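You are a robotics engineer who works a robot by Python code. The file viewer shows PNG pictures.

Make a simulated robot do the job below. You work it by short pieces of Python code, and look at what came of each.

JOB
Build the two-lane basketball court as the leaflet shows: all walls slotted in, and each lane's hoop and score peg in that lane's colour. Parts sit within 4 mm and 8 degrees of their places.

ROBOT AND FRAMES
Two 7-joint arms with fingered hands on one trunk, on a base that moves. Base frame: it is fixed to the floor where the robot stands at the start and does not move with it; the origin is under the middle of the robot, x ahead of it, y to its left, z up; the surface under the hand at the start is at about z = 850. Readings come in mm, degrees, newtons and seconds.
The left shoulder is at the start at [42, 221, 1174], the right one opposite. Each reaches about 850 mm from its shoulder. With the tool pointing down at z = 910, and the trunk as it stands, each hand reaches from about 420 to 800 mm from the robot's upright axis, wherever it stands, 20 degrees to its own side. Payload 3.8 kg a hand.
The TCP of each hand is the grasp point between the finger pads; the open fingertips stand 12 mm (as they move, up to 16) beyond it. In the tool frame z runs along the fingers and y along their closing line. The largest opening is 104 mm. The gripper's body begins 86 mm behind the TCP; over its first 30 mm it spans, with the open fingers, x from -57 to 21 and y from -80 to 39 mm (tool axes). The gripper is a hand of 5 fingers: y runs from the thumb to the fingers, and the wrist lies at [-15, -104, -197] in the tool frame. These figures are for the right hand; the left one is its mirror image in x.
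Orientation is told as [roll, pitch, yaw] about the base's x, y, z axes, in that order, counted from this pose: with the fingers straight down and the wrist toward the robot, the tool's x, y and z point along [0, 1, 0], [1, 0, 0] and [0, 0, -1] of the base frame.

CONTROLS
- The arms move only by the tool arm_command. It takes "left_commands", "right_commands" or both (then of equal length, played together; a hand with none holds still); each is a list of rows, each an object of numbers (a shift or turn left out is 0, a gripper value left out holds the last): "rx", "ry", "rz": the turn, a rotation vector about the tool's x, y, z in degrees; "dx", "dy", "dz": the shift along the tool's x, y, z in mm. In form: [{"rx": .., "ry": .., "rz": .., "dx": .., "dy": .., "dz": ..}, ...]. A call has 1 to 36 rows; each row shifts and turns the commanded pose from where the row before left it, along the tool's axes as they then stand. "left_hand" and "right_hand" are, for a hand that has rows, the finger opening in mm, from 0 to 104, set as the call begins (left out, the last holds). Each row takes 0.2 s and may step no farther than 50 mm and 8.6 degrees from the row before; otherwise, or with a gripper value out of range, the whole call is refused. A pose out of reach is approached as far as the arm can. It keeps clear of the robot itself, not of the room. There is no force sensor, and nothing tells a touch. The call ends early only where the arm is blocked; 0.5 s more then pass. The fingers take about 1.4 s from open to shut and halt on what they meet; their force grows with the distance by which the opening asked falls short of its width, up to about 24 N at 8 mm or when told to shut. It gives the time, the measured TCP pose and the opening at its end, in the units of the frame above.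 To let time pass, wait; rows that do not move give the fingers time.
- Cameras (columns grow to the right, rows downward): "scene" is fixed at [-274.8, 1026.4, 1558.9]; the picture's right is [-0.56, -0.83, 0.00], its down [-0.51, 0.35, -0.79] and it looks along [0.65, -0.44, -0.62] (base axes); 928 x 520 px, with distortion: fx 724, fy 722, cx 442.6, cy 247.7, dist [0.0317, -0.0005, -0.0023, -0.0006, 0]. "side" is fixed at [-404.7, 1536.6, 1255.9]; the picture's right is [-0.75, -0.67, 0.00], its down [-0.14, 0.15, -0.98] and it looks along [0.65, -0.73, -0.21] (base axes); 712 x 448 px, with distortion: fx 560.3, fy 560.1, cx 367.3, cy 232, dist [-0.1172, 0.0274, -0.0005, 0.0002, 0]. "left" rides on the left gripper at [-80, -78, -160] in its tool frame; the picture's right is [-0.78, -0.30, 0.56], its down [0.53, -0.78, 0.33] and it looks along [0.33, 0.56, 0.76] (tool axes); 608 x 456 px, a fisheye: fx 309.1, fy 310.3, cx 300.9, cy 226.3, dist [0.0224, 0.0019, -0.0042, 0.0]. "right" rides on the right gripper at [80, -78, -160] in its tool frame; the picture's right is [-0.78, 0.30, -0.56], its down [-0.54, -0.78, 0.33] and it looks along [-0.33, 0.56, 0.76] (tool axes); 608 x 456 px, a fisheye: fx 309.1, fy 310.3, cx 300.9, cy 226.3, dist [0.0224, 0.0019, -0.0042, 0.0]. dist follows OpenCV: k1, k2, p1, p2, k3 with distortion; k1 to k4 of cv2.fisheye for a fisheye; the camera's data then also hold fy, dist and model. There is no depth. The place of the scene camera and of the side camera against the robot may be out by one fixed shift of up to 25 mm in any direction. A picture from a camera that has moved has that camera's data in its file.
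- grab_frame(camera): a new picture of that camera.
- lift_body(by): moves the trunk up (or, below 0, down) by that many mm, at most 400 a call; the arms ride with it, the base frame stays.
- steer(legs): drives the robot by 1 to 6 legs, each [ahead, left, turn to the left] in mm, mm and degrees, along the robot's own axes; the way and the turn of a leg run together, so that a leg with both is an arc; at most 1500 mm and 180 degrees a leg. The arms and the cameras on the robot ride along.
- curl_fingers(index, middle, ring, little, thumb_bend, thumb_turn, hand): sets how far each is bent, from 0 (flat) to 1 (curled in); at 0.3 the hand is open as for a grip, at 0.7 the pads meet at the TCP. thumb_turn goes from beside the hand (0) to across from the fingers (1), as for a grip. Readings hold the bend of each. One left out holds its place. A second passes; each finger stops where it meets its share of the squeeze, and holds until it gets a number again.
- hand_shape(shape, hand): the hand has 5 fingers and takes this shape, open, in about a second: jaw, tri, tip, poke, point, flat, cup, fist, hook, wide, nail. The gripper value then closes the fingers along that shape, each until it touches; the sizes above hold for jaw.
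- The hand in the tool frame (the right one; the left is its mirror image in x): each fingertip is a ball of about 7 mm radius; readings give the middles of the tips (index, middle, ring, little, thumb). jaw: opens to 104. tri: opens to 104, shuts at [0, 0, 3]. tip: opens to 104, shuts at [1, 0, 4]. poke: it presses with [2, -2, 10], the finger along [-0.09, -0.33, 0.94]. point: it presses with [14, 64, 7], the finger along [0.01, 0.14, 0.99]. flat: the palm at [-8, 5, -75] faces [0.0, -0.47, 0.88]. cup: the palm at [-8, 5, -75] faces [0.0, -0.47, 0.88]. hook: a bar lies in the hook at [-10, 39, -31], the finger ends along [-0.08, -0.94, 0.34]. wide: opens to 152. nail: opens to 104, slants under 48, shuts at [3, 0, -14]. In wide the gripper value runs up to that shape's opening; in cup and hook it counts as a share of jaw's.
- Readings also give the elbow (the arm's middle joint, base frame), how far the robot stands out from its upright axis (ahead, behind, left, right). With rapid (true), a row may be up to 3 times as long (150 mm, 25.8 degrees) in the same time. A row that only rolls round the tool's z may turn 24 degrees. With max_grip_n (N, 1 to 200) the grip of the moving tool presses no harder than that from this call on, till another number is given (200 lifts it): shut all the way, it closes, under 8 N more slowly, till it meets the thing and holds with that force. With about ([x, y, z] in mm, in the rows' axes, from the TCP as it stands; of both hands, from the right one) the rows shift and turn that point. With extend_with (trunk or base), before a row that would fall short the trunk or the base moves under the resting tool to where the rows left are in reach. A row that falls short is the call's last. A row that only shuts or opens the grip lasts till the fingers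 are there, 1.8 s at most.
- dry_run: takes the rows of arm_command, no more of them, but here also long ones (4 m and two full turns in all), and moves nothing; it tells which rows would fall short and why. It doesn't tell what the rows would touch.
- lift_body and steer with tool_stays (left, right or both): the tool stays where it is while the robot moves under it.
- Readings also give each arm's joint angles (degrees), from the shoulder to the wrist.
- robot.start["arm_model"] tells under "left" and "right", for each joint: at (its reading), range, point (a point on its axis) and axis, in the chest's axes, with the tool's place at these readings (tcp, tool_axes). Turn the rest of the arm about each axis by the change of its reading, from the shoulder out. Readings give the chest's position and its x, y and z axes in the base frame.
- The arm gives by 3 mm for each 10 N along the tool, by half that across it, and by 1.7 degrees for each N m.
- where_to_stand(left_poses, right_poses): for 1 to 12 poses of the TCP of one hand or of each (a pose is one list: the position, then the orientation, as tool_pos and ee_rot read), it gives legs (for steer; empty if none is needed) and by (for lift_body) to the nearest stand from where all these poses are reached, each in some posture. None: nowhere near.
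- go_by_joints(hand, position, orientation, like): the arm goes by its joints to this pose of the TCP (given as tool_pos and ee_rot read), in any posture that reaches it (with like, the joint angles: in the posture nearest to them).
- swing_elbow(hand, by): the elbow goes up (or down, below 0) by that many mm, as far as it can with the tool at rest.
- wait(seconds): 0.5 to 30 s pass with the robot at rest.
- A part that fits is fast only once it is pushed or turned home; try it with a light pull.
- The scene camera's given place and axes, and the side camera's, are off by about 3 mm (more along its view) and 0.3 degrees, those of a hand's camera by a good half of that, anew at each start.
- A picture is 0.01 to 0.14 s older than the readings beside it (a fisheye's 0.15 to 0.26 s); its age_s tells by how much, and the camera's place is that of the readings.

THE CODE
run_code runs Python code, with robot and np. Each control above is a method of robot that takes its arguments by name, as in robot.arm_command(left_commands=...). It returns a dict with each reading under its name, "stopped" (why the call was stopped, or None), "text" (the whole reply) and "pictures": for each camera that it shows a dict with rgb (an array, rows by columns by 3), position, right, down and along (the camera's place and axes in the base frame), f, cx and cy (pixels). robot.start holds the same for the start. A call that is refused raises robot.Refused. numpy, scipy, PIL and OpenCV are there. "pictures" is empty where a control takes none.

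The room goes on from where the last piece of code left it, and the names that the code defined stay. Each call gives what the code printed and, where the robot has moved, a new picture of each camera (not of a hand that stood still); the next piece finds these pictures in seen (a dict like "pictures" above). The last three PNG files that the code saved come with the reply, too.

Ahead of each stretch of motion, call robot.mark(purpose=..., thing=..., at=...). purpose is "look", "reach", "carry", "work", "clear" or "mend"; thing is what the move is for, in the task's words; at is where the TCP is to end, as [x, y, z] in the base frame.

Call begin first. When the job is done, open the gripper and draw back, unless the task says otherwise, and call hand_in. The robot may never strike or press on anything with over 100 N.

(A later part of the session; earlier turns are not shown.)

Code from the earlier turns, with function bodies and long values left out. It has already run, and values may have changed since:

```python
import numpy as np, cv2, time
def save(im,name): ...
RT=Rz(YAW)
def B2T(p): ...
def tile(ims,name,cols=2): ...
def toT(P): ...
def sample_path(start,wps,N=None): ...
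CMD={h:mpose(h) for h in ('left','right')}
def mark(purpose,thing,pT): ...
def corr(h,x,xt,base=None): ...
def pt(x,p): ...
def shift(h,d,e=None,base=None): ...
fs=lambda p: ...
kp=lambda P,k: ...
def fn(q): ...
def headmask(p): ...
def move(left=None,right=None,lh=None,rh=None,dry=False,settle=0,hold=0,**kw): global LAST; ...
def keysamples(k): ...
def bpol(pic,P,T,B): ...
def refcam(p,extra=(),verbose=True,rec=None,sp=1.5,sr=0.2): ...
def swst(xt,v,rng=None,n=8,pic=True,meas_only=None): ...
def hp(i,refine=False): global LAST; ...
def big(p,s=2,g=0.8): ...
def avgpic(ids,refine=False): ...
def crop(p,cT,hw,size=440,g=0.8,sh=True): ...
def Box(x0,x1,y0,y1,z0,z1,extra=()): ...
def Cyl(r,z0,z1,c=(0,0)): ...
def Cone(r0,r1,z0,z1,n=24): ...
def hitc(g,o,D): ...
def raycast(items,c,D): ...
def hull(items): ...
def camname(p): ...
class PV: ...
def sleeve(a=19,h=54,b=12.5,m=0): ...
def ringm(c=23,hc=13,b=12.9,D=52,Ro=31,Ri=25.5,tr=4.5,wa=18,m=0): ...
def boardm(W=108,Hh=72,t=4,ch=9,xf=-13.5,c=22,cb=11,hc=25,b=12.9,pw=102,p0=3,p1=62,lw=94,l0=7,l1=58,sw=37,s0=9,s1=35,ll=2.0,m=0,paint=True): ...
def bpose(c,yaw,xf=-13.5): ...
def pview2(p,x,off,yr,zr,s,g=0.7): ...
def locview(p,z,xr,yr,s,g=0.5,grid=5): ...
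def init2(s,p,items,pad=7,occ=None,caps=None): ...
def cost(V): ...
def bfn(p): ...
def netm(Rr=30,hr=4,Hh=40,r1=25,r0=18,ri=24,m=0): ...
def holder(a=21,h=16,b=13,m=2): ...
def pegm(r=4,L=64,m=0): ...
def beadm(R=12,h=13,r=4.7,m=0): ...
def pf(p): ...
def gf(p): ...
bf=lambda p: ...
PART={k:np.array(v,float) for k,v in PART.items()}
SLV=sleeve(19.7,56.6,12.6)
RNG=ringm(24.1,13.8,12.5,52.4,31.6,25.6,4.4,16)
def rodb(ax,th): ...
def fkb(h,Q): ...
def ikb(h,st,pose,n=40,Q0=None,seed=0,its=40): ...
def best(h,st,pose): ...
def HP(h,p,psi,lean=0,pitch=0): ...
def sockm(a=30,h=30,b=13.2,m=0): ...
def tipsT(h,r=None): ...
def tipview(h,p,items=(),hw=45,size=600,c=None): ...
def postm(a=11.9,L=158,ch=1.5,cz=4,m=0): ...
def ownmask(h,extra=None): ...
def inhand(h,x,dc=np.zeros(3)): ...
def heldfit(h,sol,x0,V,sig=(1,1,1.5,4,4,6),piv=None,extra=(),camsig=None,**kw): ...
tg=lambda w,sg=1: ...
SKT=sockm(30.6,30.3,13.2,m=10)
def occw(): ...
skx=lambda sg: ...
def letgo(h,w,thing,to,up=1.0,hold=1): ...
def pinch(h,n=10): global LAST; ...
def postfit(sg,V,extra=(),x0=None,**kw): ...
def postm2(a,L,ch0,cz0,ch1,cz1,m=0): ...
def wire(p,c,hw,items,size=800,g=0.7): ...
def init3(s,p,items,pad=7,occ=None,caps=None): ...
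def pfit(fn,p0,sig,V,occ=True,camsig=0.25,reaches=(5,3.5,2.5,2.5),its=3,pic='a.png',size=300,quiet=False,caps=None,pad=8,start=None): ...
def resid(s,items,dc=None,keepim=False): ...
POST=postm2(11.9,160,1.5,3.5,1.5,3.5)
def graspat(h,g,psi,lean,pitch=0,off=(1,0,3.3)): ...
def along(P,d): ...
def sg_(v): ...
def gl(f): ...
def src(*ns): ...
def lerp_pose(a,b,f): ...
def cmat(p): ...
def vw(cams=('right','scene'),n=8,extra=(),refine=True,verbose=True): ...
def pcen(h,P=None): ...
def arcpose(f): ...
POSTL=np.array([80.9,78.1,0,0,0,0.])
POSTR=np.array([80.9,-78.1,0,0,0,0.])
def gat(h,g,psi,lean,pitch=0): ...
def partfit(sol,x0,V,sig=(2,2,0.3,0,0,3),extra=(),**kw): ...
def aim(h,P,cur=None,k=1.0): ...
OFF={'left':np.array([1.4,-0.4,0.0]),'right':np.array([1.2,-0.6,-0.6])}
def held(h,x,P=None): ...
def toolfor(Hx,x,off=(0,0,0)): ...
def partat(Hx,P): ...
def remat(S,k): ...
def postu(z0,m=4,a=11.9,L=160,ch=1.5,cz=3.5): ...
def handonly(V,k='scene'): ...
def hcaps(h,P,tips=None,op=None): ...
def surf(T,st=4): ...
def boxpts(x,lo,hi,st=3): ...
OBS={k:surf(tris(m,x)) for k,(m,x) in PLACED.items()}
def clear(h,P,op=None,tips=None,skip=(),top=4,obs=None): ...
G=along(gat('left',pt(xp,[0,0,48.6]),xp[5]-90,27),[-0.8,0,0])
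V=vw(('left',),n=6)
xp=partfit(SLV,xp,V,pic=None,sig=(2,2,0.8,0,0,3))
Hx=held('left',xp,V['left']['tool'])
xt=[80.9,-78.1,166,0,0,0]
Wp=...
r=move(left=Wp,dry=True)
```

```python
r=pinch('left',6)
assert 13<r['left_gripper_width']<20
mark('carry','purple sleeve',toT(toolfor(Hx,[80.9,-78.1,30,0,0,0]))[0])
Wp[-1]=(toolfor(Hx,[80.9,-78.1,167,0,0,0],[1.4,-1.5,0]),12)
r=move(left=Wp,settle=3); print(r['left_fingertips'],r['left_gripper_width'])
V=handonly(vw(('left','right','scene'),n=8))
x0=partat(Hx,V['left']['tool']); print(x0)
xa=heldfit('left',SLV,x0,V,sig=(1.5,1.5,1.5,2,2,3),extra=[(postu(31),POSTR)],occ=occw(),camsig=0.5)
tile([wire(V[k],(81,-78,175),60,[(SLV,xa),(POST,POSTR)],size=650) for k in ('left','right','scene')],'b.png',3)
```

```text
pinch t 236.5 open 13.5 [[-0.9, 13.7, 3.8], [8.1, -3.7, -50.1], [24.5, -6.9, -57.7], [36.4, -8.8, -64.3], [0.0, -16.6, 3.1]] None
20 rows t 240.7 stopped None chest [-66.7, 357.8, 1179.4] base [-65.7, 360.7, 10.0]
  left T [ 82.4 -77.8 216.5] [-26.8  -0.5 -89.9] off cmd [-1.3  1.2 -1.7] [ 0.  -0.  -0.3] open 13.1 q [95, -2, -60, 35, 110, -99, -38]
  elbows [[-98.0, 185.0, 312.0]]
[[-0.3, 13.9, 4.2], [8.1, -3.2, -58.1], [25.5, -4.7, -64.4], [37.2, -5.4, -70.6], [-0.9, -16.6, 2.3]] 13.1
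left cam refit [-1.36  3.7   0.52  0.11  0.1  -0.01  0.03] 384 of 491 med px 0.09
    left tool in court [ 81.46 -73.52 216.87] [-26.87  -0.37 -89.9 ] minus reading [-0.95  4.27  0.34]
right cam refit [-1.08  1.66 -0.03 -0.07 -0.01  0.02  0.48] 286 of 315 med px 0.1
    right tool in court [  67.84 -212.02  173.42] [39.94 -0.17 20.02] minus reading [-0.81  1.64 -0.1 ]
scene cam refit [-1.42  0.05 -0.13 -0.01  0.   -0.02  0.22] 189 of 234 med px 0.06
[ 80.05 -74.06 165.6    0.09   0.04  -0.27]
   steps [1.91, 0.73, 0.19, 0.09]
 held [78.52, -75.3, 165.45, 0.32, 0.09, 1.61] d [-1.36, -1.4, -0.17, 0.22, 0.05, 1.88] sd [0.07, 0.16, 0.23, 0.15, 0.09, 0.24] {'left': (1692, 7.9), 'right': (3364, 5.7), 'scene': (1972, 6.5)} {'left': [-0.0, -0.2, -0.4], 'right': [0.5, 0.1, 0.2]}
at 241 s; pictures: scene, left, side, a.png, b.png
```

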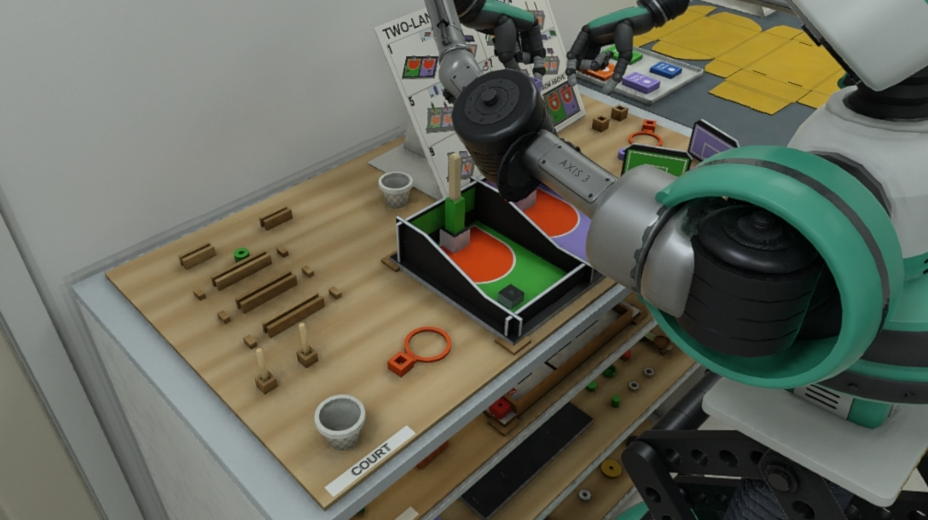

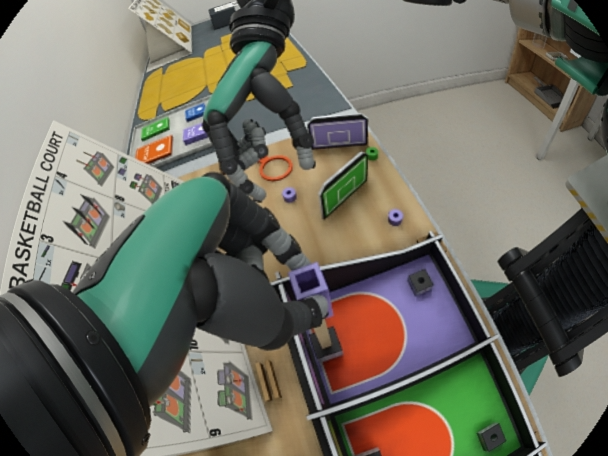

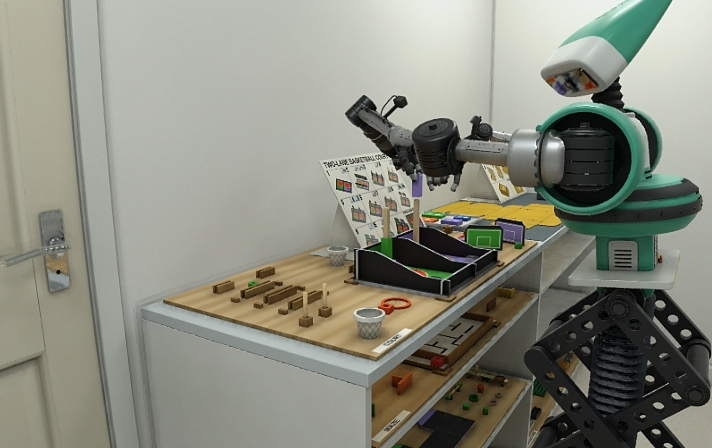

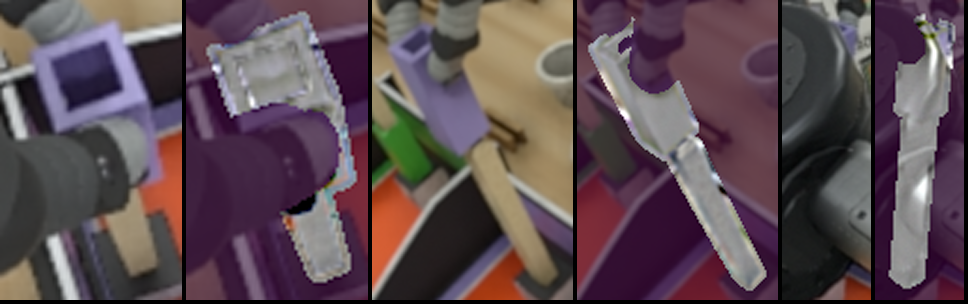

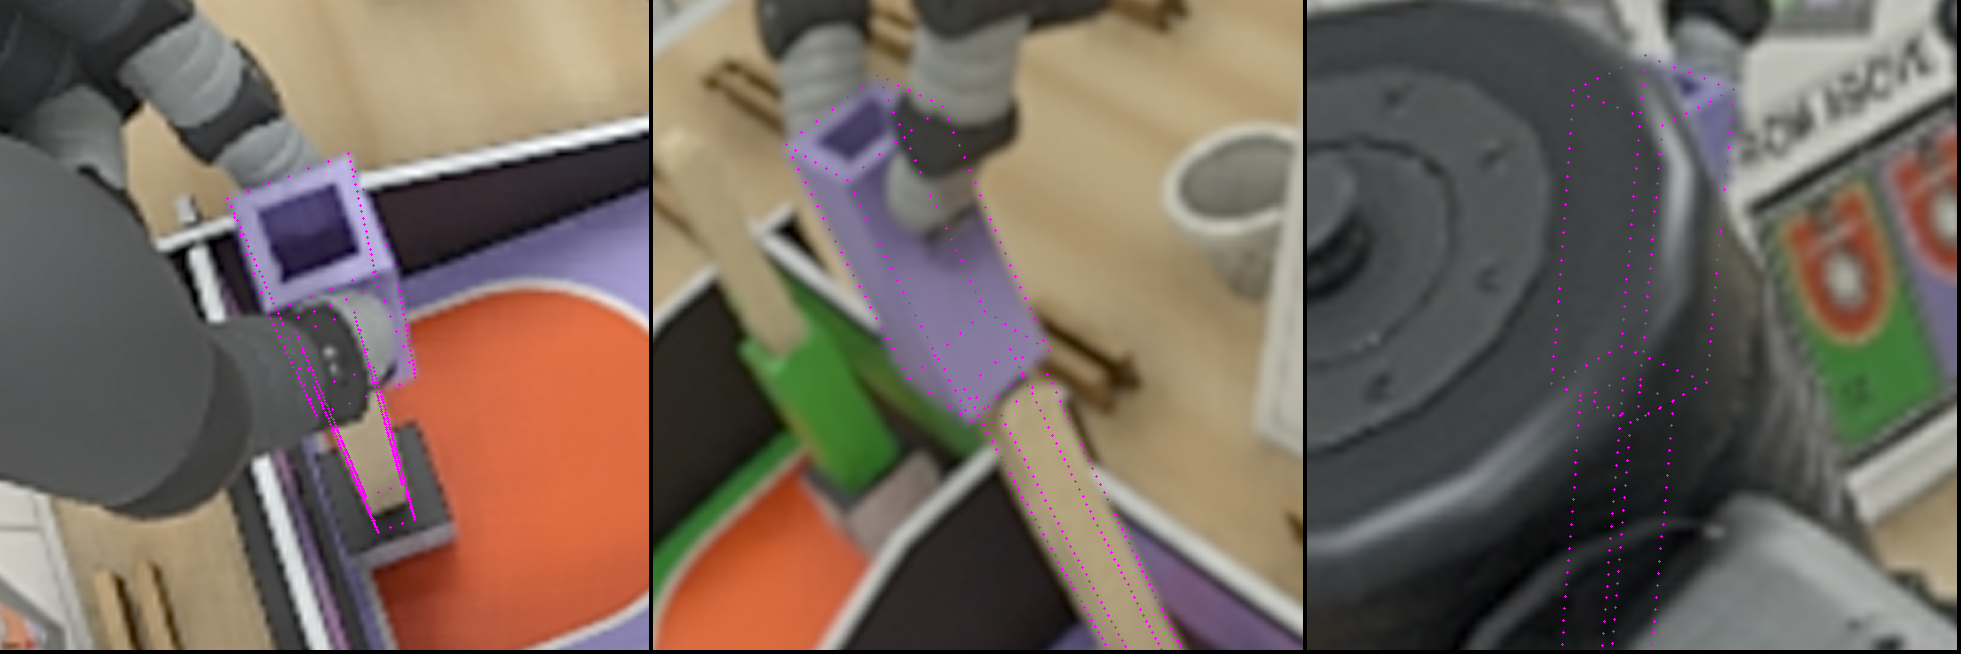

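```python
V2={k:V[k] for k in('left','right')}
xa=heldfit('left',SLV,xa,V2,sig=(1.5,1.5,1.5,2,2,3),extra=[(postu(31),POSTR)],occ=occw(),camsig=0.5,pic=None)
xt=np.array([80.9,-78.1,162.3,0,0,0]); xa_=xa.copy(); xa_[3:]*=0.6
r=move(left=[(corr('left',xa_,xt),3)],settle=3); print(r['left_fingertips'],r['left_gripper_width'])
V=vw(('left','right'),n=8)
xa=heldfit('left',SLV,xt,V,sig=(1.5,1.5,1.5,1.5,1.5,2),extra=[(postu(31),POSTR)],occ=occw(),camsig=0.5)
tile([wire(V[k],(81,-78,170),45,[(SLV,xa),(POST,POSTR)],size=650) for k in ('left','right')],'b.png',2)
```

```text
steps [0.63, 0.23, 0.25, 0.03]
 held [78.52, -75.18, 165.2, 0.34, 0.13, 1.45] d [0.02, 0.09, -0.25, 0.02, 0.04, -0.16] sd [0.08, 0.18, 0.27, 0.16, 0.1, 0.26] {'left': (1670, 8.0), 'right': (3366, 5.7)} {'left': [-0.0, -0.1, -0.6], 'right': [0.6, 0.2, 0.0]}
5 rows t 241.8 stopped None chest [-66.7, 358.0, 1178.9] base [-65.7, 360.7, 10.0]
  left T [ 84.9 -79.8 212.8] [-26.9  -0.6 -90.4] off cmd [-1.   2.  -2.6] [-0.1  0.1  0.1] open 13.1 q [97, -3, -66, 31, 115, -98, -40]
  elbows [[-99.0, 174.0, 321.0]]
[[-0.3, 13.9, 4.2], [8.1, -3.2, -58.1], [25.5, -4.7, -64.4], [37.2, -5.4, -70.6], [-0.9, -16.6, 2.3]] 13.1
left cam refit [-1.46  2.1   1.21  0.12  0.13 -0.07  0.04] 384 of 492 med px 0.1
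    left tool in court [ 83.4  -76.98 213.84] [-27.01  -0.46 -90.46] minus reading [-1.5   2.77  1.01]
right cam refit [-0.85  1.52 -0.02 -0.06 -0.    0.03  0.48] 287 of 315 med px 0.09
    right tool in court [  67.95 -212.04  173.63] [39.85 -0.17 19.93] minus reading [-0.62  1.49 -0.1 ]
   steps [0.79, 0.31, 0.47, 0.16]
 held [80.93, -77.86, 162.71, 0.25, 0.32, 0.94] d [0.32, 0.08, 0.39, 0.25, 0.32, 0.94] sd [0.07, 0.14, 0.23, 0.15, 0.1, 0.22] {'left': (1712, 7.2), 'right': (3325, 5.1)} {'right': [0.8, 0.5, 0.2]}
at 242 s; pictures: scene, left, side, a.png, b.png
```

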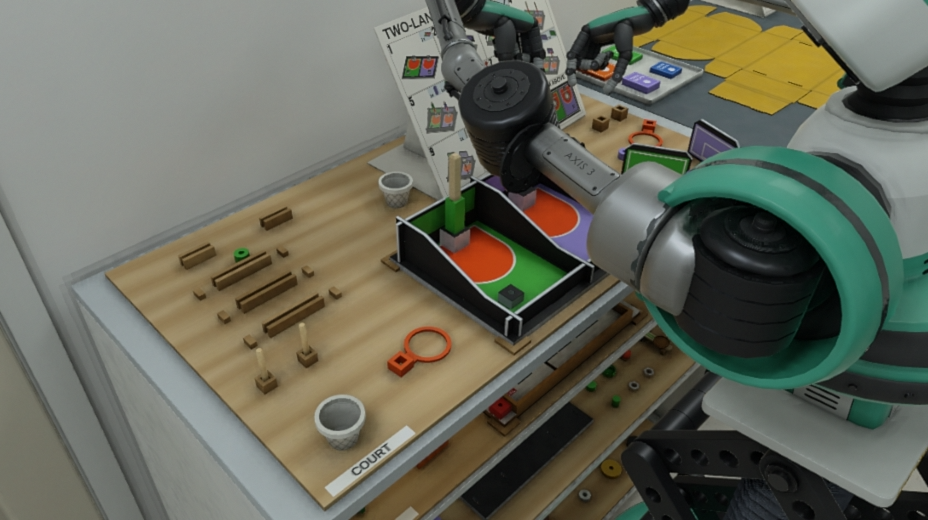

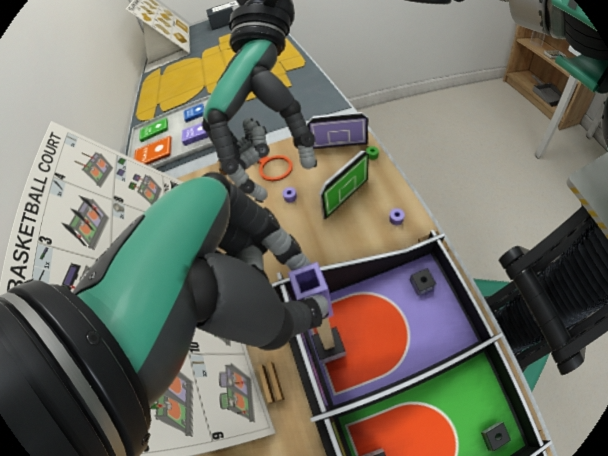

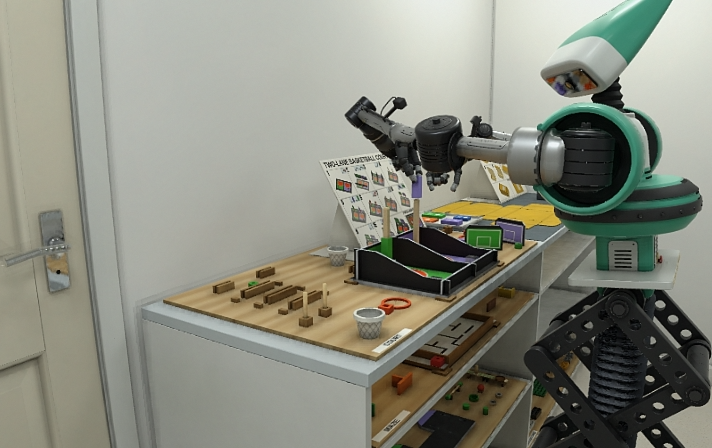

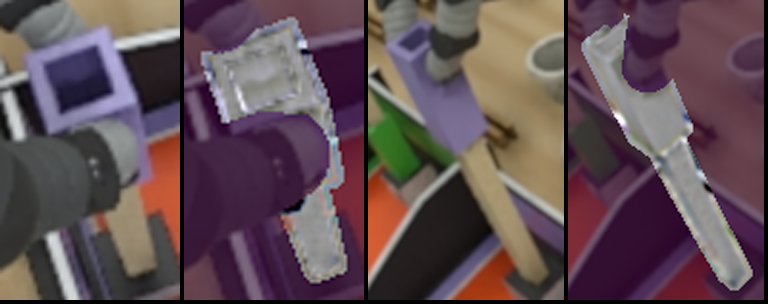

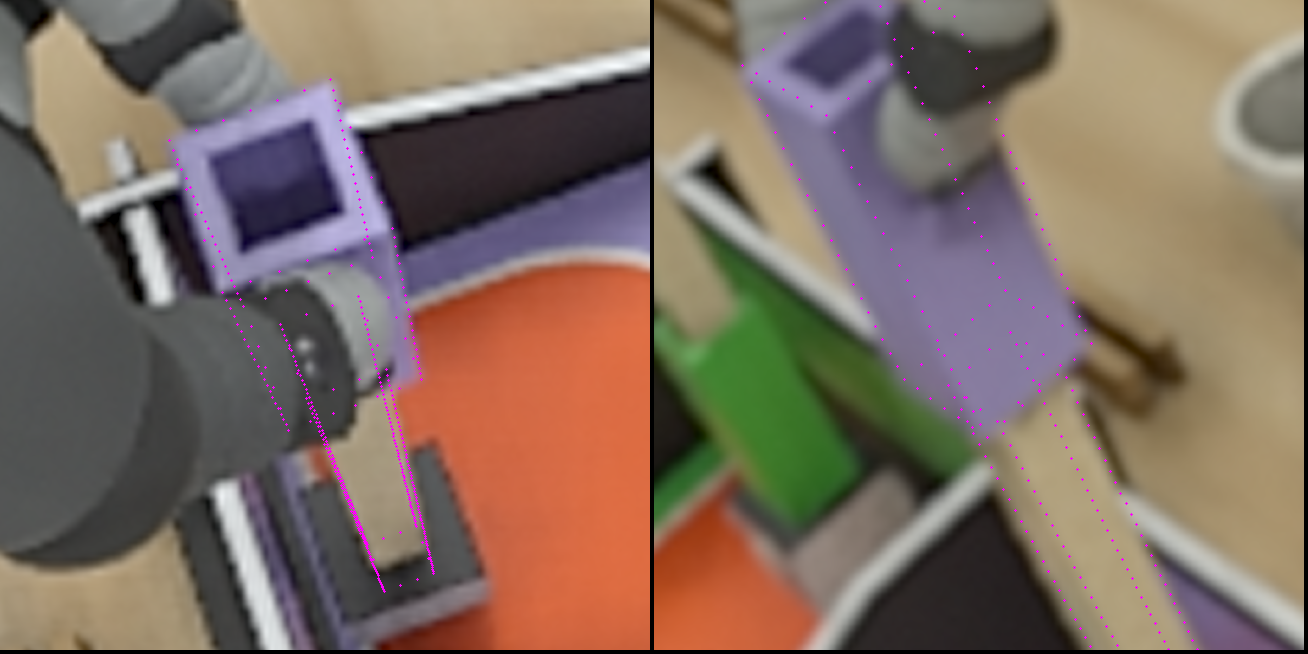

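```python
r=move(left=[(shift('left',[0,-0.2,-10.5]),3)],settle=2); print(r['left_fingertips'],r['left_gripper_width'])
V=vw(('left','right'),n=8)
xa=heldfit('left',SLV,[80.9,-78.1,152.3,0,0,0],V,sig=(1,1,3,1.5,1.5,2),extra=[(postu(31),POSTR)],occ=occw(),camsig=0.5)
x3=np.array([80.9,-78.1,31,0,0,0]); P3=corr('left',xa,x3,V['left']['tool']); print(clear('left',P3),clear('left',P3,op=34))
Wp=[(corr('left',xa*[1,1,1,.5,.5,.5],[80.9,-78.1,135,0,0,0]),7,5),(corr('left',xa*[1,1,1,.5,.5,.5],[80.9,-78.1,45,0,0,0]),14,5),(corr('left',xa*[1,1,1,.5,.5,.5],x3),6)]
r=move(left=Wp,dry=True)
```

```text
7 rows t 243.3 stopped None chest [-68.1, 359.8, 1181.4] base [-65.7, 360.7, 10.0]
  left T [ 85.5 -79.1 203.4] [-26.6  -0.9 -90.5] off cmd [-0.4  2.9 -1.5] [ 0.2 -0.2  0. ] open 13.9 q [98, -2, -75, 32, 124, -95, -42]
  elbows [[-97.0, 182.0, 323.0]]
[[-0.3, 13.9, 4.2], [8.1, -3.2, -58.1], [25.5, -4.7, -64.4], [37.2, -5.4, -70.6], [-0.9, -16.6, 2.3]] 13.9
left cam refit [-0.98  1.61  0.91  0.02  0.22 -0.07  0.01] 381 of 495 med px 0.1
    left tool in court [ 84.08 -77.12 204.25] [-26.81  -0.84 -90.56] minus reading [-1.45  1.94  0.82]
right cam refit [-1.05  1.45 -0.3  -0.06  0.02  0.02  0.48] 287 of 315 med px 0.09
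    right tool in court [  67.86 -212.11  173.13] [39.86 -0.15 19.93] minus reading [-0.9   1.46 -0.4 ]
   steps [1.16, 0.58, 0.27, 0.1]
 held [81.59, -78.27, 152.29, -0.11, -0.09, -0.3] d [0.61, -0.1, -0.01, -0.11, -0.09, -0.3] sd [0.07, 0.17, 0.29, 0.16, 0.11, 0.23] {'left': (1576, 7.2), 'right': (3047, 5.5)} {'left': [-0.4, -0.3, -0.7], 'right': [0.5, 0.8, 0.1]}
[(-3.0, 'postR', 'idx2'), (16.9, 'bw', 'idx2'), (39.6, 'sock', 'idx2'), (47.2, 'sw3', 'ring1')] [(7.5, 'postR', 'idx2'), (16.2, 'bw', 'th2'), (40.6, 'sock', 'idx2'), (40.7, 'sw2', 'th2')]
13 rows; every row is in reach
left fingertips at the last pose, as now bent (base frame): [[452.0, 354.0, 948.0], [484.0, 377.0, 999.0], [502.0, 382.0, 998.0], [515.0, 385.0, 998.0], [447.0, 384.0, 949.0]]
at 243 s; pictures: scene, left, side, a.png
```

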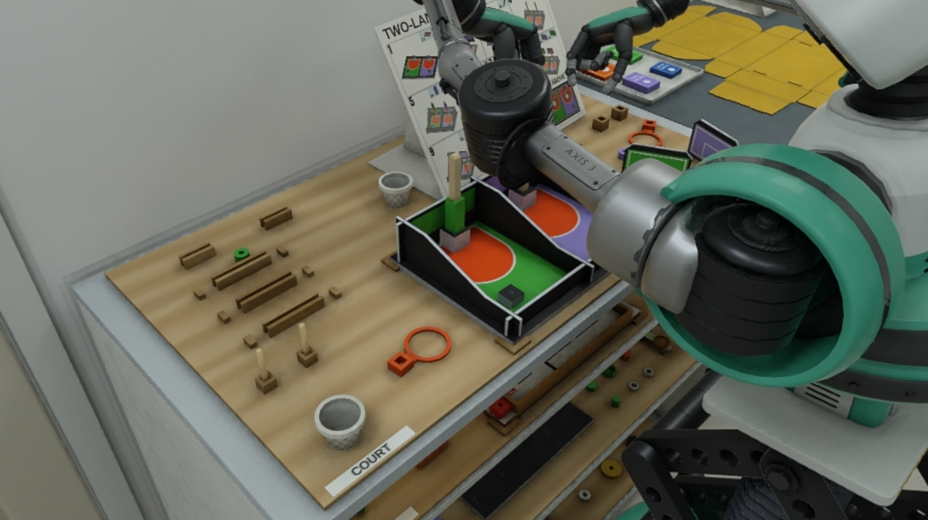

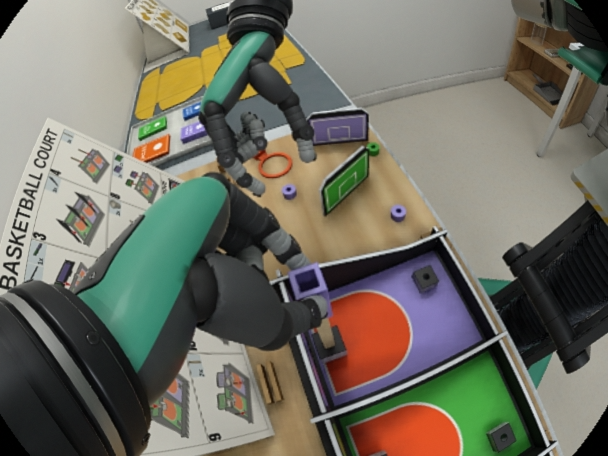

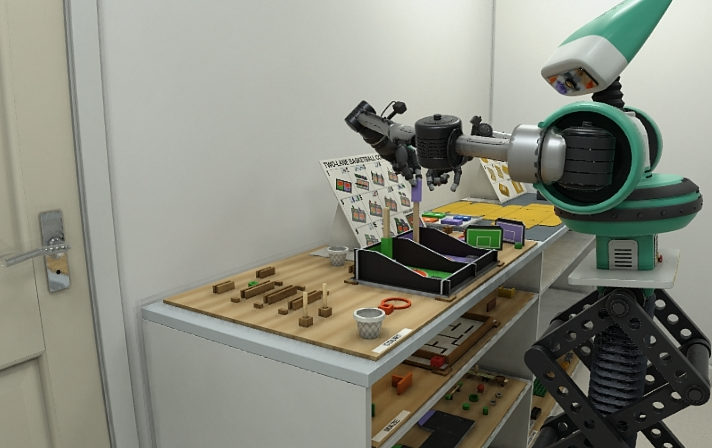

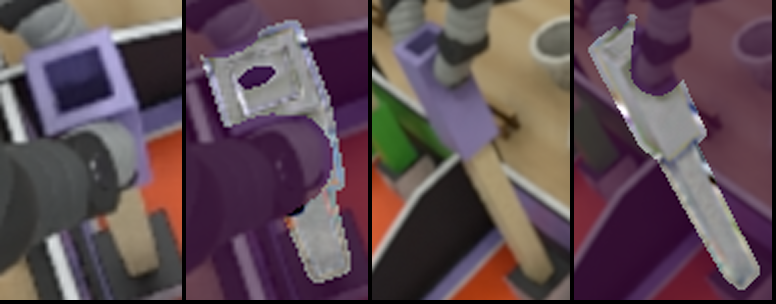

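```python
mark('work','purple sleeve',toT(P3)[0])
r=move(left=Wp,settle=2); print(r['left_fingertips'],r['left_gripper_width'])
V=vw(('left','right'),n=8)
xs_=partfit(SLV,[80.9,-78.1,31,0,0,0],V,sig=(.5,.5,3,.5,.5,2),extra=[(postu(86),POSTR),(remat(SKT,5),skx(-1))],occ=occw(),pic='b.png')
```

```text
15 rows t 246.4 stopped None chest [-68.3, 359.3, 1180.3] base [-65.7, 360.7, 10.0]
  left T [ 84.8 -80.   81.5] [-26.6  -0.9 -90.5] off cmd [-0.5  1.8 -2.1] [ 0.2 -0.3 -0.1] open 14.0 q [87, -1, -80, 34, 121, -86, -49]
  elbows [[-101.0, 186.0, 263.0]]
[[-0.3, 13.9, 4.2], [8.1, -3.2, -58.1], [25.5, -4.7, -64.4], [37.2, -5.4, -70.6], [-0.9, -16.6, 2.3]] 14.0
left cam refit [-1.48  2.42  0.02 -0.06  0.16 -0.19 -0.02] 361 of 507 med px 0.14
    left tool in court [ 82.93 -77.49  81.59] [-26.77  -0.93 -90.68] minus reading [-1.82  2.54  0.06]
right cam refit [-0.99  1.43  0.22 -0.08 -0.02  0.03  0.48] 285 of 305 med px 0.1
    right tool in court [  67.92 -212.18  173.77] [39.83 -0.18 19.94] minus reading [-0.75  1.38  0.14]
   steps [2.33, 0.52, 0.27, 0.09]
 part [80.47, -78.53, 33.04, -0.17, 0.24, -0.42] sd [0.15, 0.18, 0.17, 0.21, 0.16, 0.34] {'left': (4351, 7.4), 'right': (2529, 7.1)} {'left': [-0.2, -0.9, -1.5], 'right': [0.7, 0.6, 0.4]}
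at 246 s; pictures: scene, left, side, b.png
```

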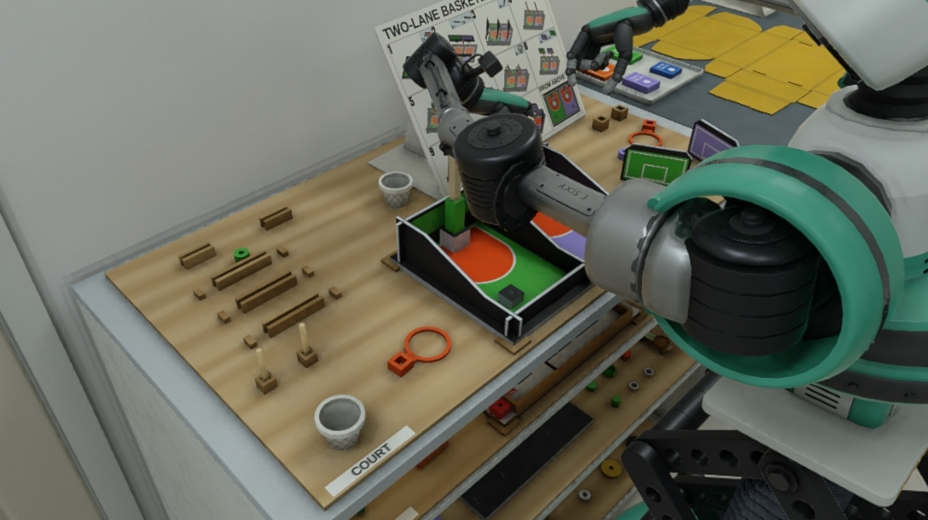

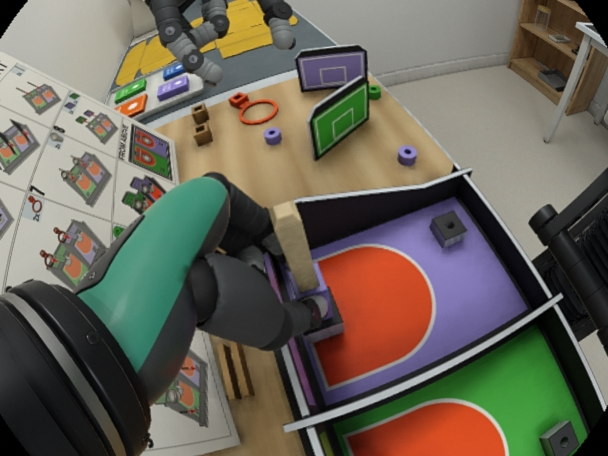

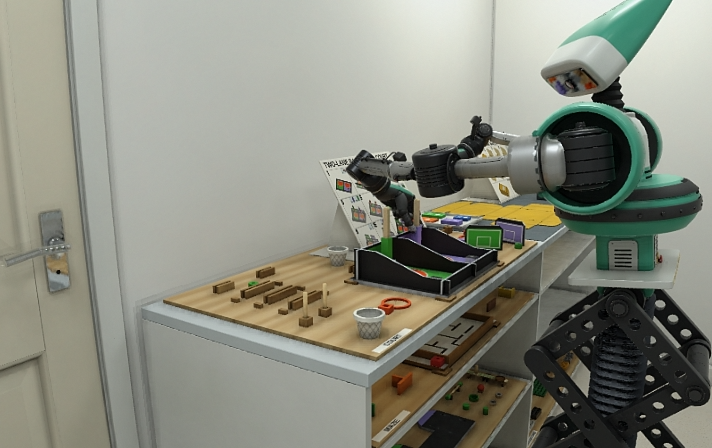

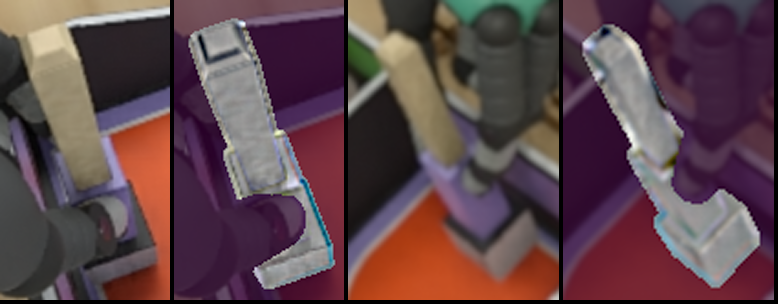

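```python
OBS['slvR']=boxpts([80.9,-78.1,30,0,0,0],(-10,-10,0),(10,10,56.6))
def cylpts(c,r,z0,z1,st=3):
    a=np.arange(0,2*np.pi,st/r); z=np.linspace(z0,z1,max(2,int((z1-z0)/st)+1)); return np.array([[c[0]+r*np.cos(t),c[1]+r*np.sin(t),w] for t in a for w in z])
for k in('N1','N2'): OBS[k]=cylpts(PART[k],28.6,-10,33)
for k in('G1','G2'): OBS[k]=np.r_[cylpts(PART[k],3.8,0,57),boxpts(PART[k],(-11,-11,0),(11,11,16))]
for k in('pb1','pb2','gb1','gb2'): OBS[k]=cylpts(PART[k],11.4,-10,4.2)
for k in('GB','PB'): OBS[k]=np.r_[boxpts(PART[k],(-16,-54.4,0),(-11,54.4,72.8)),boxpts(PART[k],(-11,-11.5,0),(11.5,11.5,30))]
OBS['leaf']=np.array([np.array([178,5,-10])*(1-a)+np.array([206,-414,-10])*a+b*np.array([149,10,265]) for a in np.linspace(0,1,90) for b in np.linspace(0,1,70)])
print([ (np.round(g_[3].min(0),1).tolist(),np.round(g_[3].max(0),1).tolist(), None if h_ is None else np.round(h_[3].max(0),1).tolist()) for g_,h_,_,_ in RNG])
xr=np.array(PART['RL'],float); LEANR=25
G=gat('left',pt(xr,[0,0,8.3]),xr[5]-90,LEANR); b_=best('left',(-427,1),G); print(toT(G),round(b_[0]),np.round(b_[1]),clear('left',G,op=44))
Hx=held('left',xr,G)
for w_ in (165,86.4):
    P_=toolfor(Hx,[80.9,78.1,w_,0,0,0]); b_=best('left',(-427,1),P_); print(toT(P_),round(b_[0]),np.round(b_[1]),clear('left',P_,op=20),clear('left',P_,op=38))
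Wp=[(along(CMD['left'],[0,0,-85]),25,25),(HP('left',(85,50,215),-60,26),40,50),(HP('left',(-15,270,130),-12,25),40,50),(along(G,[0,0,-40]),30)]
for P_ in sample_path(CMD['left'],Wp): print(np.round(toT(P_)[0]),np.round(toT(P_)[1]),clear('left',P_,op=40,top=2))
r=move(left=Wp+[(G,20)],dry=True)
```

```text
[([-12.0, -12.0, 0.0], [12.0, 12.0, 13.8], [6.2, 6.2, 14.8]), ([-25.3, -8.0, 0.0], [-12.0, 8.0, 4.4], None), ([-85.3, -32.9, 0.0], [-19.5, 32.9, 4.4], [-25.8, 26.6, 5.4])]
(array([-45.06, 303.3 ,   1.25]), array([-25. ,   0. ,   5.5])) 13 [ 30. 107. -58. 131.  50. -13.  73.] [(24.3, 'N2', 'lit3'), (51.5, 'G1', 'ring1'), (81.4, 'G2', 'lit1'), (124.4, 'fw', 'th2')]
(array([ 82.61,  78.1 , 176.25]), array([-25.,   0., -90.])) 24 [100.  27. -88.  59. 135. -91. -47.] [(7.2, 'postL', 'idx2'), (76.5, 'slvL', 'idx2'), (96.5, 'bw', 'idx2'), (108.5, 'sw2', 'idx2')] [(14.2, 'postL', 'idx2'), (77.8, 'slvL', 'idx2'), (96.5, 'bw', 'idx2'), (104.3, 'sw2', 'idx2')]
(array([82.61, 78.1 , 97.65]), array([-25.,   0., -90.])) 29 [ 93.  27. -91.  59. 132. -86. -53.] [(0.7, 'slvL', 'idx2'), (1.5, 'postL', 'idx2'), (25.6, 'bw', 'idx2'), (53.1, 'sw2', 'idx2')] [(8.2, 'slvL', 'idx2'), (10.5, 'postL', 'idx2'), (25.6, 'bw', 'idx2'), (44.9, 'sw2', 'idx2')]
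[ 91. -82.  96.] [-27.  -1. -90.] [(5.2, 'slvR', 'th2'), (8.2, 'postR', 'th2')]
[103. -82. 118.] [-27.  -1. -90.] [(13.1, 'postR', 'th2'), (23.3, 'slvR', 'th2')]
[114. -81. 140.] [-27.  -1. -90.] [(21.6, 'postR', 'th2'), (46.9, 'slvR', 'th2')]
[119. -68. 164.] [-27.  -1. -87.] [(24.0, 'postR', 'idx2'), (69.3, 'slvR', 'idx2')]
[111. -39. 177.] [-27.  -0. -81.] [(21.1, 'postR', 'idx2'), (77.1, 'postL', 'th2')]
[102.  -9. 190.] [-26.  -0. -74.] [(39.9, 'postR', 'idx2'), (51.8, 'postL', 'th2')]
[ 93.  21. 202.] [-26.  -0. -67.] [(37.0, 'postL', 'th2'), (69.0, 'postR', 'idx2')]
[ 83.  52. 206.] [-26.  -0. -60.] [(34.1, 'postL', 'th2'), (98.3, 'postR', 'idx2')]
[ 70.  83. 202.] [-26.   0. -53.] [(30.2, 'postL', 'idx2'), (102.0, 'slvL', 'idx2')]
[ 56. 115. 190.] [-26.   0. -46.] [(18.3, 'postL', 'idx2'), (90.1, 'slvL', 'idx2')]
[ 41. 147. 178.] [-26.   0. -39.] [(38.1, 'postL', 'idx2'), (86.7, 'slvL', 'idx2')]
[ 27. 178. 165.] [-25.   0. -32.] [(72.5, 'postL', 'idx2'), (83.6, 'sw1', 'idx2')]
[ 12. 210. 153.] [-25.   0. -25.] [(83.3, 'sw1', 'idx2'), (99.8, 'bw', 'idx2')]
[ -2. 241. 140.] [-25.   0. -18.] [(95.9, 'sw1', 'idx2'), (113.4, 'bw', 'idx2')]
[-15. 267. 122.] [-25.   0. -12.] [(92.4, 'G1', 'lit1'), (109.8, 'sw1', 'idx2')]
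[-25. 286.  99.] [-25.   0.  -6.] [(69.2, 'G1', 'lit1'), (108.4, 'N2', 'lit1')]
[-34. 300.  74.] [-25.   0.  -1.] [(55.8, 'G1', 'lit1'), (75.9, 'N2', 'lit1')]
[-43. 314.  49.] [-25.   0.   3.] [(44.2, 'N2', 'lit1'), (54.1, 'G1', 'ring1')]
[-47. 320.  38.] [-25.   0.   6.] [(30.2, 'N2', 'lit1'), (55.7, 'G1', 'ring1')]
21 rows; left hand would fall short: row 3 (row 3: the arm is stretched; short by 25.0 mm and 0.0 degrees; another posture of the arm reaches the last pose; with extend_with the robot looks for a place from which the rows are in reach)
left fingertips at the last pose, as now bent (base frame): [[273.0, 727.0, 865.0], [247.0, 756.0, 917.0], [240.0, 773.0, 917.0], [237.0, 786.0, 917.0], [244.0, 720.0, 866.0]]
at 246 s; pictures: scene, side
```

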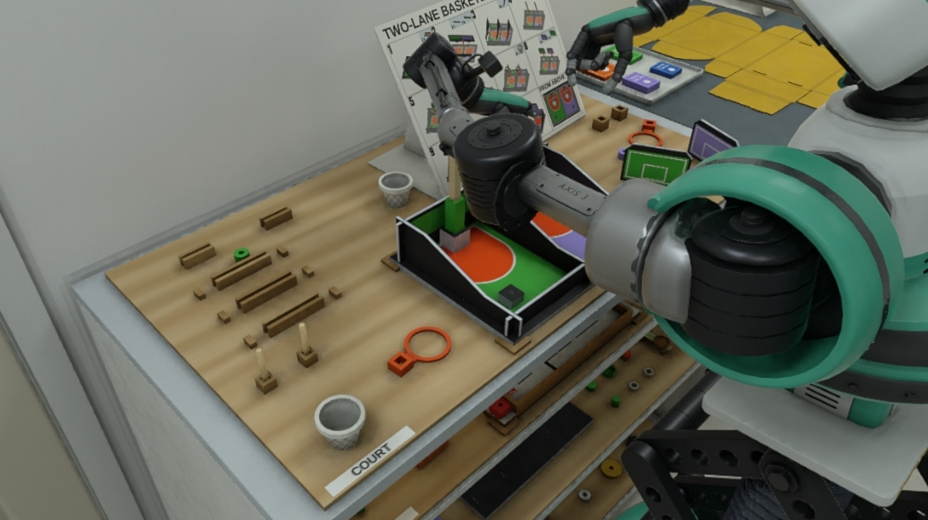

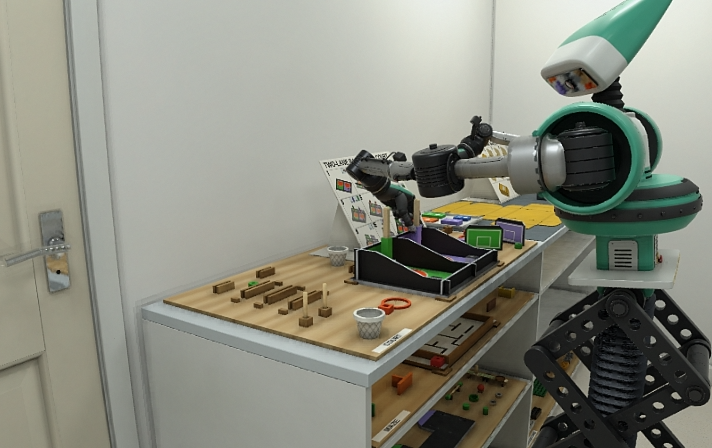

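```python
Wp=[(HP('left',(86,-81,186),-89,23),25,20),(HP('left',(20,50,195),-58,24),40,50),(HP('left',(-30,265,125),-12,25),40,50),(along(G,[0,0,-40]),30)]
for P_ in sample_path(CMD['left'],Wp): print(np.round(toT(P_)[0]),np.round(toT(P_)[1]),clear('left',P_,op=40,top=2))
r=move(left=Wp+[(G,20)],dry=True)
```

```text
[ 85. -82.  97.] [-26.  -1. -90.] [(5.6, 'slvR', 'th2'), (7.8, 'postR', 'th2')]
[ 86. -82. 121.] [-25.  -0. -90.] [(8.0, 'postR', 'th2'), (24.2, 'slvR', 'th2')]
[ 86. -81. 145.] [-25.  -0. -90.] [(8.2, 'postR', 'th2'), (47.0, 'slvR', 'th2')]
[ 86. -81. 169.] [-24.  -0. -89.] [(9.4, 'postR', 'th2'), (70.6, 'slvR', 'th2')]
[ 78. -65. 187.] [-23.  -0. -85.] [(15.1, 'postR', 'idx2'), (87.0, 'slvR', 'idx2')]
[ 64. -37. 189.] [-23.  -0. -79.] [(17.7, 'postR', 'idx2'), (77.7, 'postL', 'th2')]
[ 50.  -9. 191.] [-24.  -0. -72.] [(39.5, 'postR', 'idx2'), (60.8, 'postL', 'th2')]
[ 36.  20. 192.] [-24.  -0. -65.] [(56.0, 'postL', 'th2'), (68.0, 'postR', 'idx2')]
[ 23.  49. 191.] [-24.  -0. -58.] [(40.9, 'postL', 'lit1'), (97.7, 'postR', 'idx2')]
[ 14.  79. 185.] [-24.  -0. -52.] [(35.3, 'postL', 'lit1'), (94.1, 'slvL', 'idx2')]
[  6. 110. 175.] [-24.  -0. -45.] [(42.1, 'postL', 'idx2'), (87.2, 'slvL', 'idx2')]
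[ -1. 142. 165.] [-24.  -0. -38.] [(57.4, 'postL', 'idx2'), (87.8, 'slvL', 'idx2')]
[ -9. 173. 155.] [-25.  -0. -32.] [(83.3, 'sw1', 'idx2'), (84.7, 'postL', 'idx2')]
[-16. 205. 145.] [-25.  -0. -25.] [(81.9, 'sw1', 'idx2'), (113.2, 'bw', 'idx2')]
[-23. 235. 134.] [-25.  -0. -18.] [(92.1, 'sw1', 'idx2'), (122.5, 'bw', 'idx2')]
[-30. 262. 117.] [-25.  -0. -12.] [(96.7, 'G1', 'lit1'), (105.2, 'sw1', 'idx2')]
[-35. 282.  96.] [-25.  -0.  -6.] [(74.3, 'G1', 'lit1'), (103.6, 'N2', 'lit1')]
[-40. 298.  72.] [-25.   0.  -1.] [(60.4, 'G1', 'lit1'), (72.9, 'N2', 'lit1')]
[-45. 313.  48.] [-25.   0.   3.] [(43.2, 'N2', 'lit1'), (55.8, 'G1', 'ring1')]
[-47. 320.  38.] [-25.   0.   6.] [(30.2, 'N2', 'lit1'), (55.7, 'G1', 'ring1')]
22 rows; every row is in reach
left fingertips at the last pose, as now bent (base frame): [[272.0, 727.0, 865.0], [247.0, 756.0, 918.0], [240.0, 773.0, 917.0], [237.0, 786.0, 917.0], [243.0, 720.0, 866.0]]
at 246 s; pictures: scene, side
```

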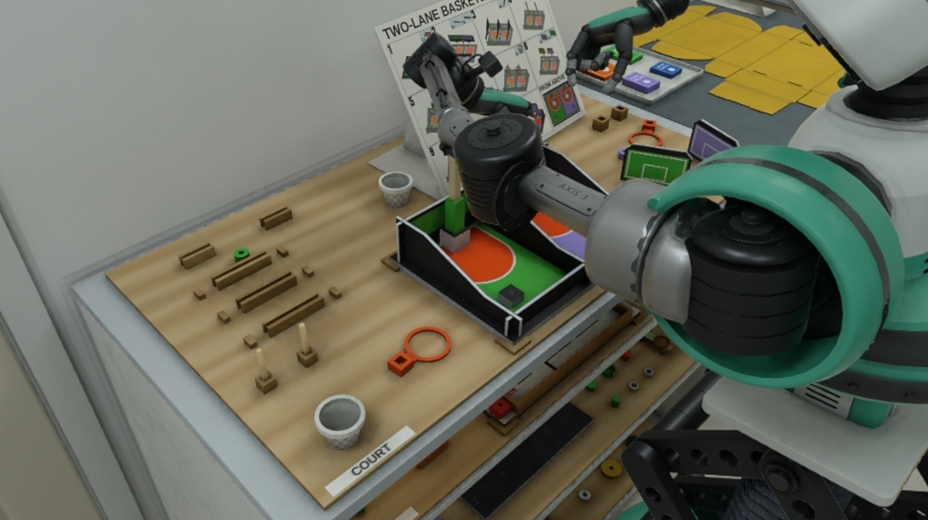

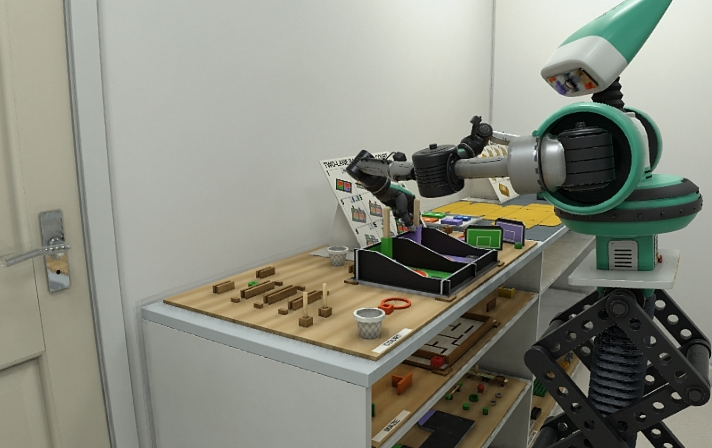

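```python
letgo('left',44,'purple sleeve',(86,-81,190),up=1.0,hold=1)
mark('reach','left ring',toT(G)[0])
Wp[0]=(HP('left',(86,-81,192),-89,23),25,18)
r=move(left=Wp,settle=2); print(r['left_fingertips'])
V=vw(('left','right','scene'),n=8)
xr=partfit(RNG,PART['RL'],{'left':V['left']},sig=(2,2,0.8,0,0,3))
xs_=partfit(SLV,[80.9,-78.1,30,0,0,0],{k:V[k] for k in('right','scene')},sig=(.5,.5,2,.5,.5,2),extra=[(postu(86),POSTR),(remat(SKT,5),skx(-1))],occ=occw(),pic='b.png')
```

```text
2 rows t 248.3 stopped None chest [-68.3, 359.3, 1180.3] base [-65.7, 360.7, 10.0]
  left T [ 83.5 -79.9  82.4] [-26.6  -0.9 -90.4] off cmd [-1.8  1.9 -2.2] [ 0.2 -0.3 -0. ] open 45.7 q [87, 0, -80, 35, 121, -86, -49]
  elbows [[-100.0, 191.0, 268.0]]
  tips [[-0.3, 29.5, 3.7], [8.0, -4.1, -47.5], [24.7, -7.1, -54.9], [37.1, -8.3, -63.1], [-0.4, -30.0, 3.9]]
22 rows t 253.1 stopped None chest [-67.2, 359.0, 1177.4] base [-65.7, 360.6, 10.0]
  left T [-47.1 322.3  35.1] [-25.    0.1   5.3] off cmd [-0.4  2.2 -2.4] [ 0.   0.1 -0.2] open 46.2 q [76, 109, -92, 131, 81, -26, 38]
  elbows [[-451.0, 508.0, 326.0]]
[[-0.3, 29.5, 3.7], [8.0, -4.1, -47.5], [25.3, -7.4, -55.7], [35.5, -8.4, -61.8], [-0.4, -30.0, 3.9]]
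left cam refit [-2.37  0.21  2.29  0.06  0.06 -0.14  0.14] 125 of 256 med px 0.05
    left tool in court [-49.49 322.95  37.37] [-24.92   0.15   5.16] minus reading [-2.43  0.65  2.24]
right cam refit [-0.93  1.34  0.05 -0.06 -0.    0.02  0.47] 285 of 315 med px 0.09
    right tool in court [  67.75 -212.1   173.6 ] [39.85 -0.17 19.93] minus reading [-0.74  1.32 -0.03]
scene cam refit [-1.41 -0.02 -0.14 -0.01 -0.   -0.02  0.23] 230 of 234 med px 0.06
   steps [1.56, 0.41, 0.05, 0.03]
 part [-45.84, 302.35, -8.89, 0.0, 0.0, 95.48] sd [0.06, 0.04, 0.13, 0.0, 0.0, 0.05] {'left': (4642, 7.4)} {}
   steps [1.81, 0.84, 0.34, 0.31, 0.05]
 part [80.89, -78.16, 30.27, 0.26, 0.12, 0.34] sd [0.14, 0.19, 0.24, 0.27, 0.21, 0.68] {'right': (2892, 5.0), 'scene': (1966, 5.4)} {'right': [0.5, 0.7, -0.3], 'scene': [0.6, 0.3, 0.1]}
at 253 s; pictures: scene, left, side, a.png, b.png
```

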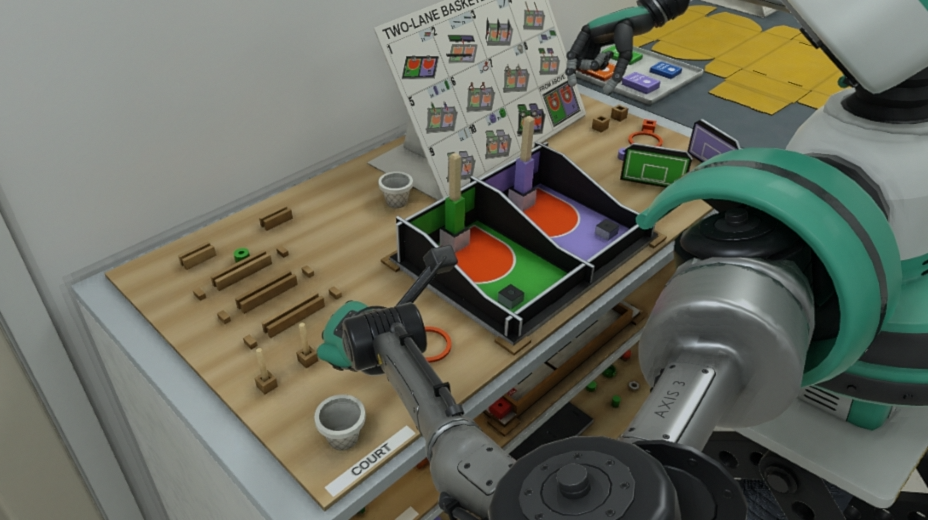

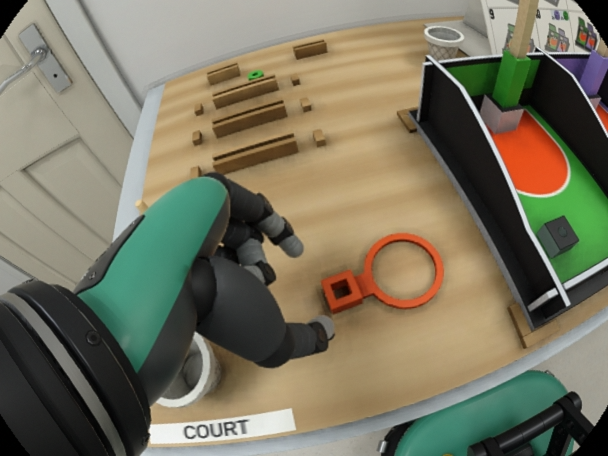

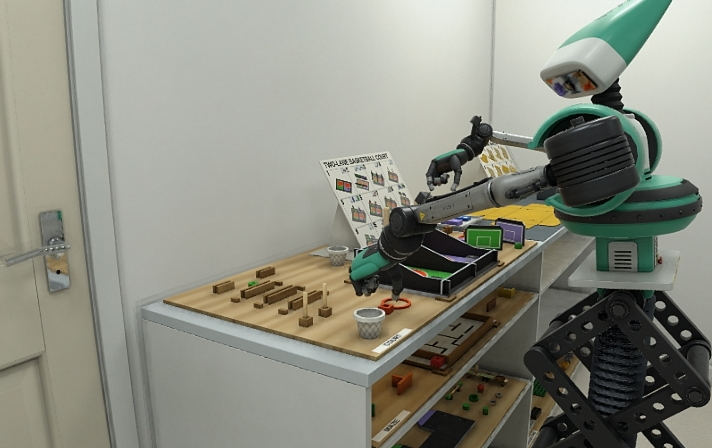

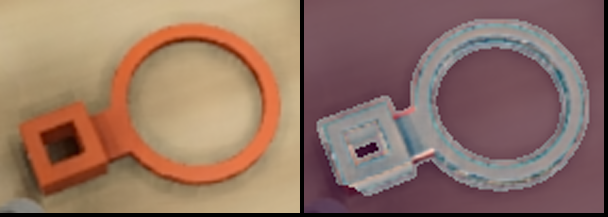

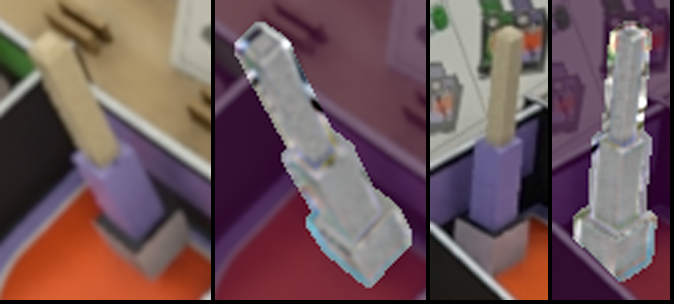

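```python
G=gat('left',pt(xr,[-1.5,0,7.9]),xr[5]-90,LEANR)
r=move(left=[(aim('left',G,V['left']['tool']),14)],settle=2)
V=vw(('left',),n=6)
xr=partfit(RNG,xr,V,pic=None,sig=(2,2,0.8,0,0,3))
def intool(h,V,p): P=V[h]['tool']; return (RT.T@P[1]).T@(np.array(p)-B2T(P[0]))
print('pinch centre',pcen('left',V['left']['tool']),'collar',pt(xr,[-1.5,0,7.9]),'in tool',intool('left',V,pt(xr,[-1.5,0,7.9])))
save(tipview('left',V['left'],[(RNG[:1],xr)],hw=50),'a.png')
```

```text
6 rows t 254.5 stopped None chest [-67.7, 358.8, 1177.5] base [-65.7, 360.7, 10.0]
  left T [-42.8 301.9   2.2] [-25.1  -0.2   5.7] off cmd [0.2 2.1 0.1] [-0.  -0.1 -0.1] open 45.2 q [75, 104, -97, 131, 63, -22, 53]
  elbows [[-426.0, 510.0, 314.0]]
left cam refit [-2.04  1.3   1.44  0.17 -0.07  0.01  0.12] 108 of 248 med px 0.05
    left tool in court [-44.29 304.01   3.84] [-24.95  -0.31   5.71] minus reading [-1.48  2.14  1.61]
   steps [0.39, 0.22, 0.08, 0.08]
 part [-45.76, 302.13, -9.05, 0.0, 0.0, 95.44] sd [0.06, 0.03, 0.1, 0.0, 0.0, 0.05] {'left': (6096, 7.4)} {}
pinch centre [-44.33 302.08   0.54] collar [-45.62 300.63  -1.15] in tool [-0.83 -1.69  5.88]
at 255 s; pictures: scene, left, side, a.png
```

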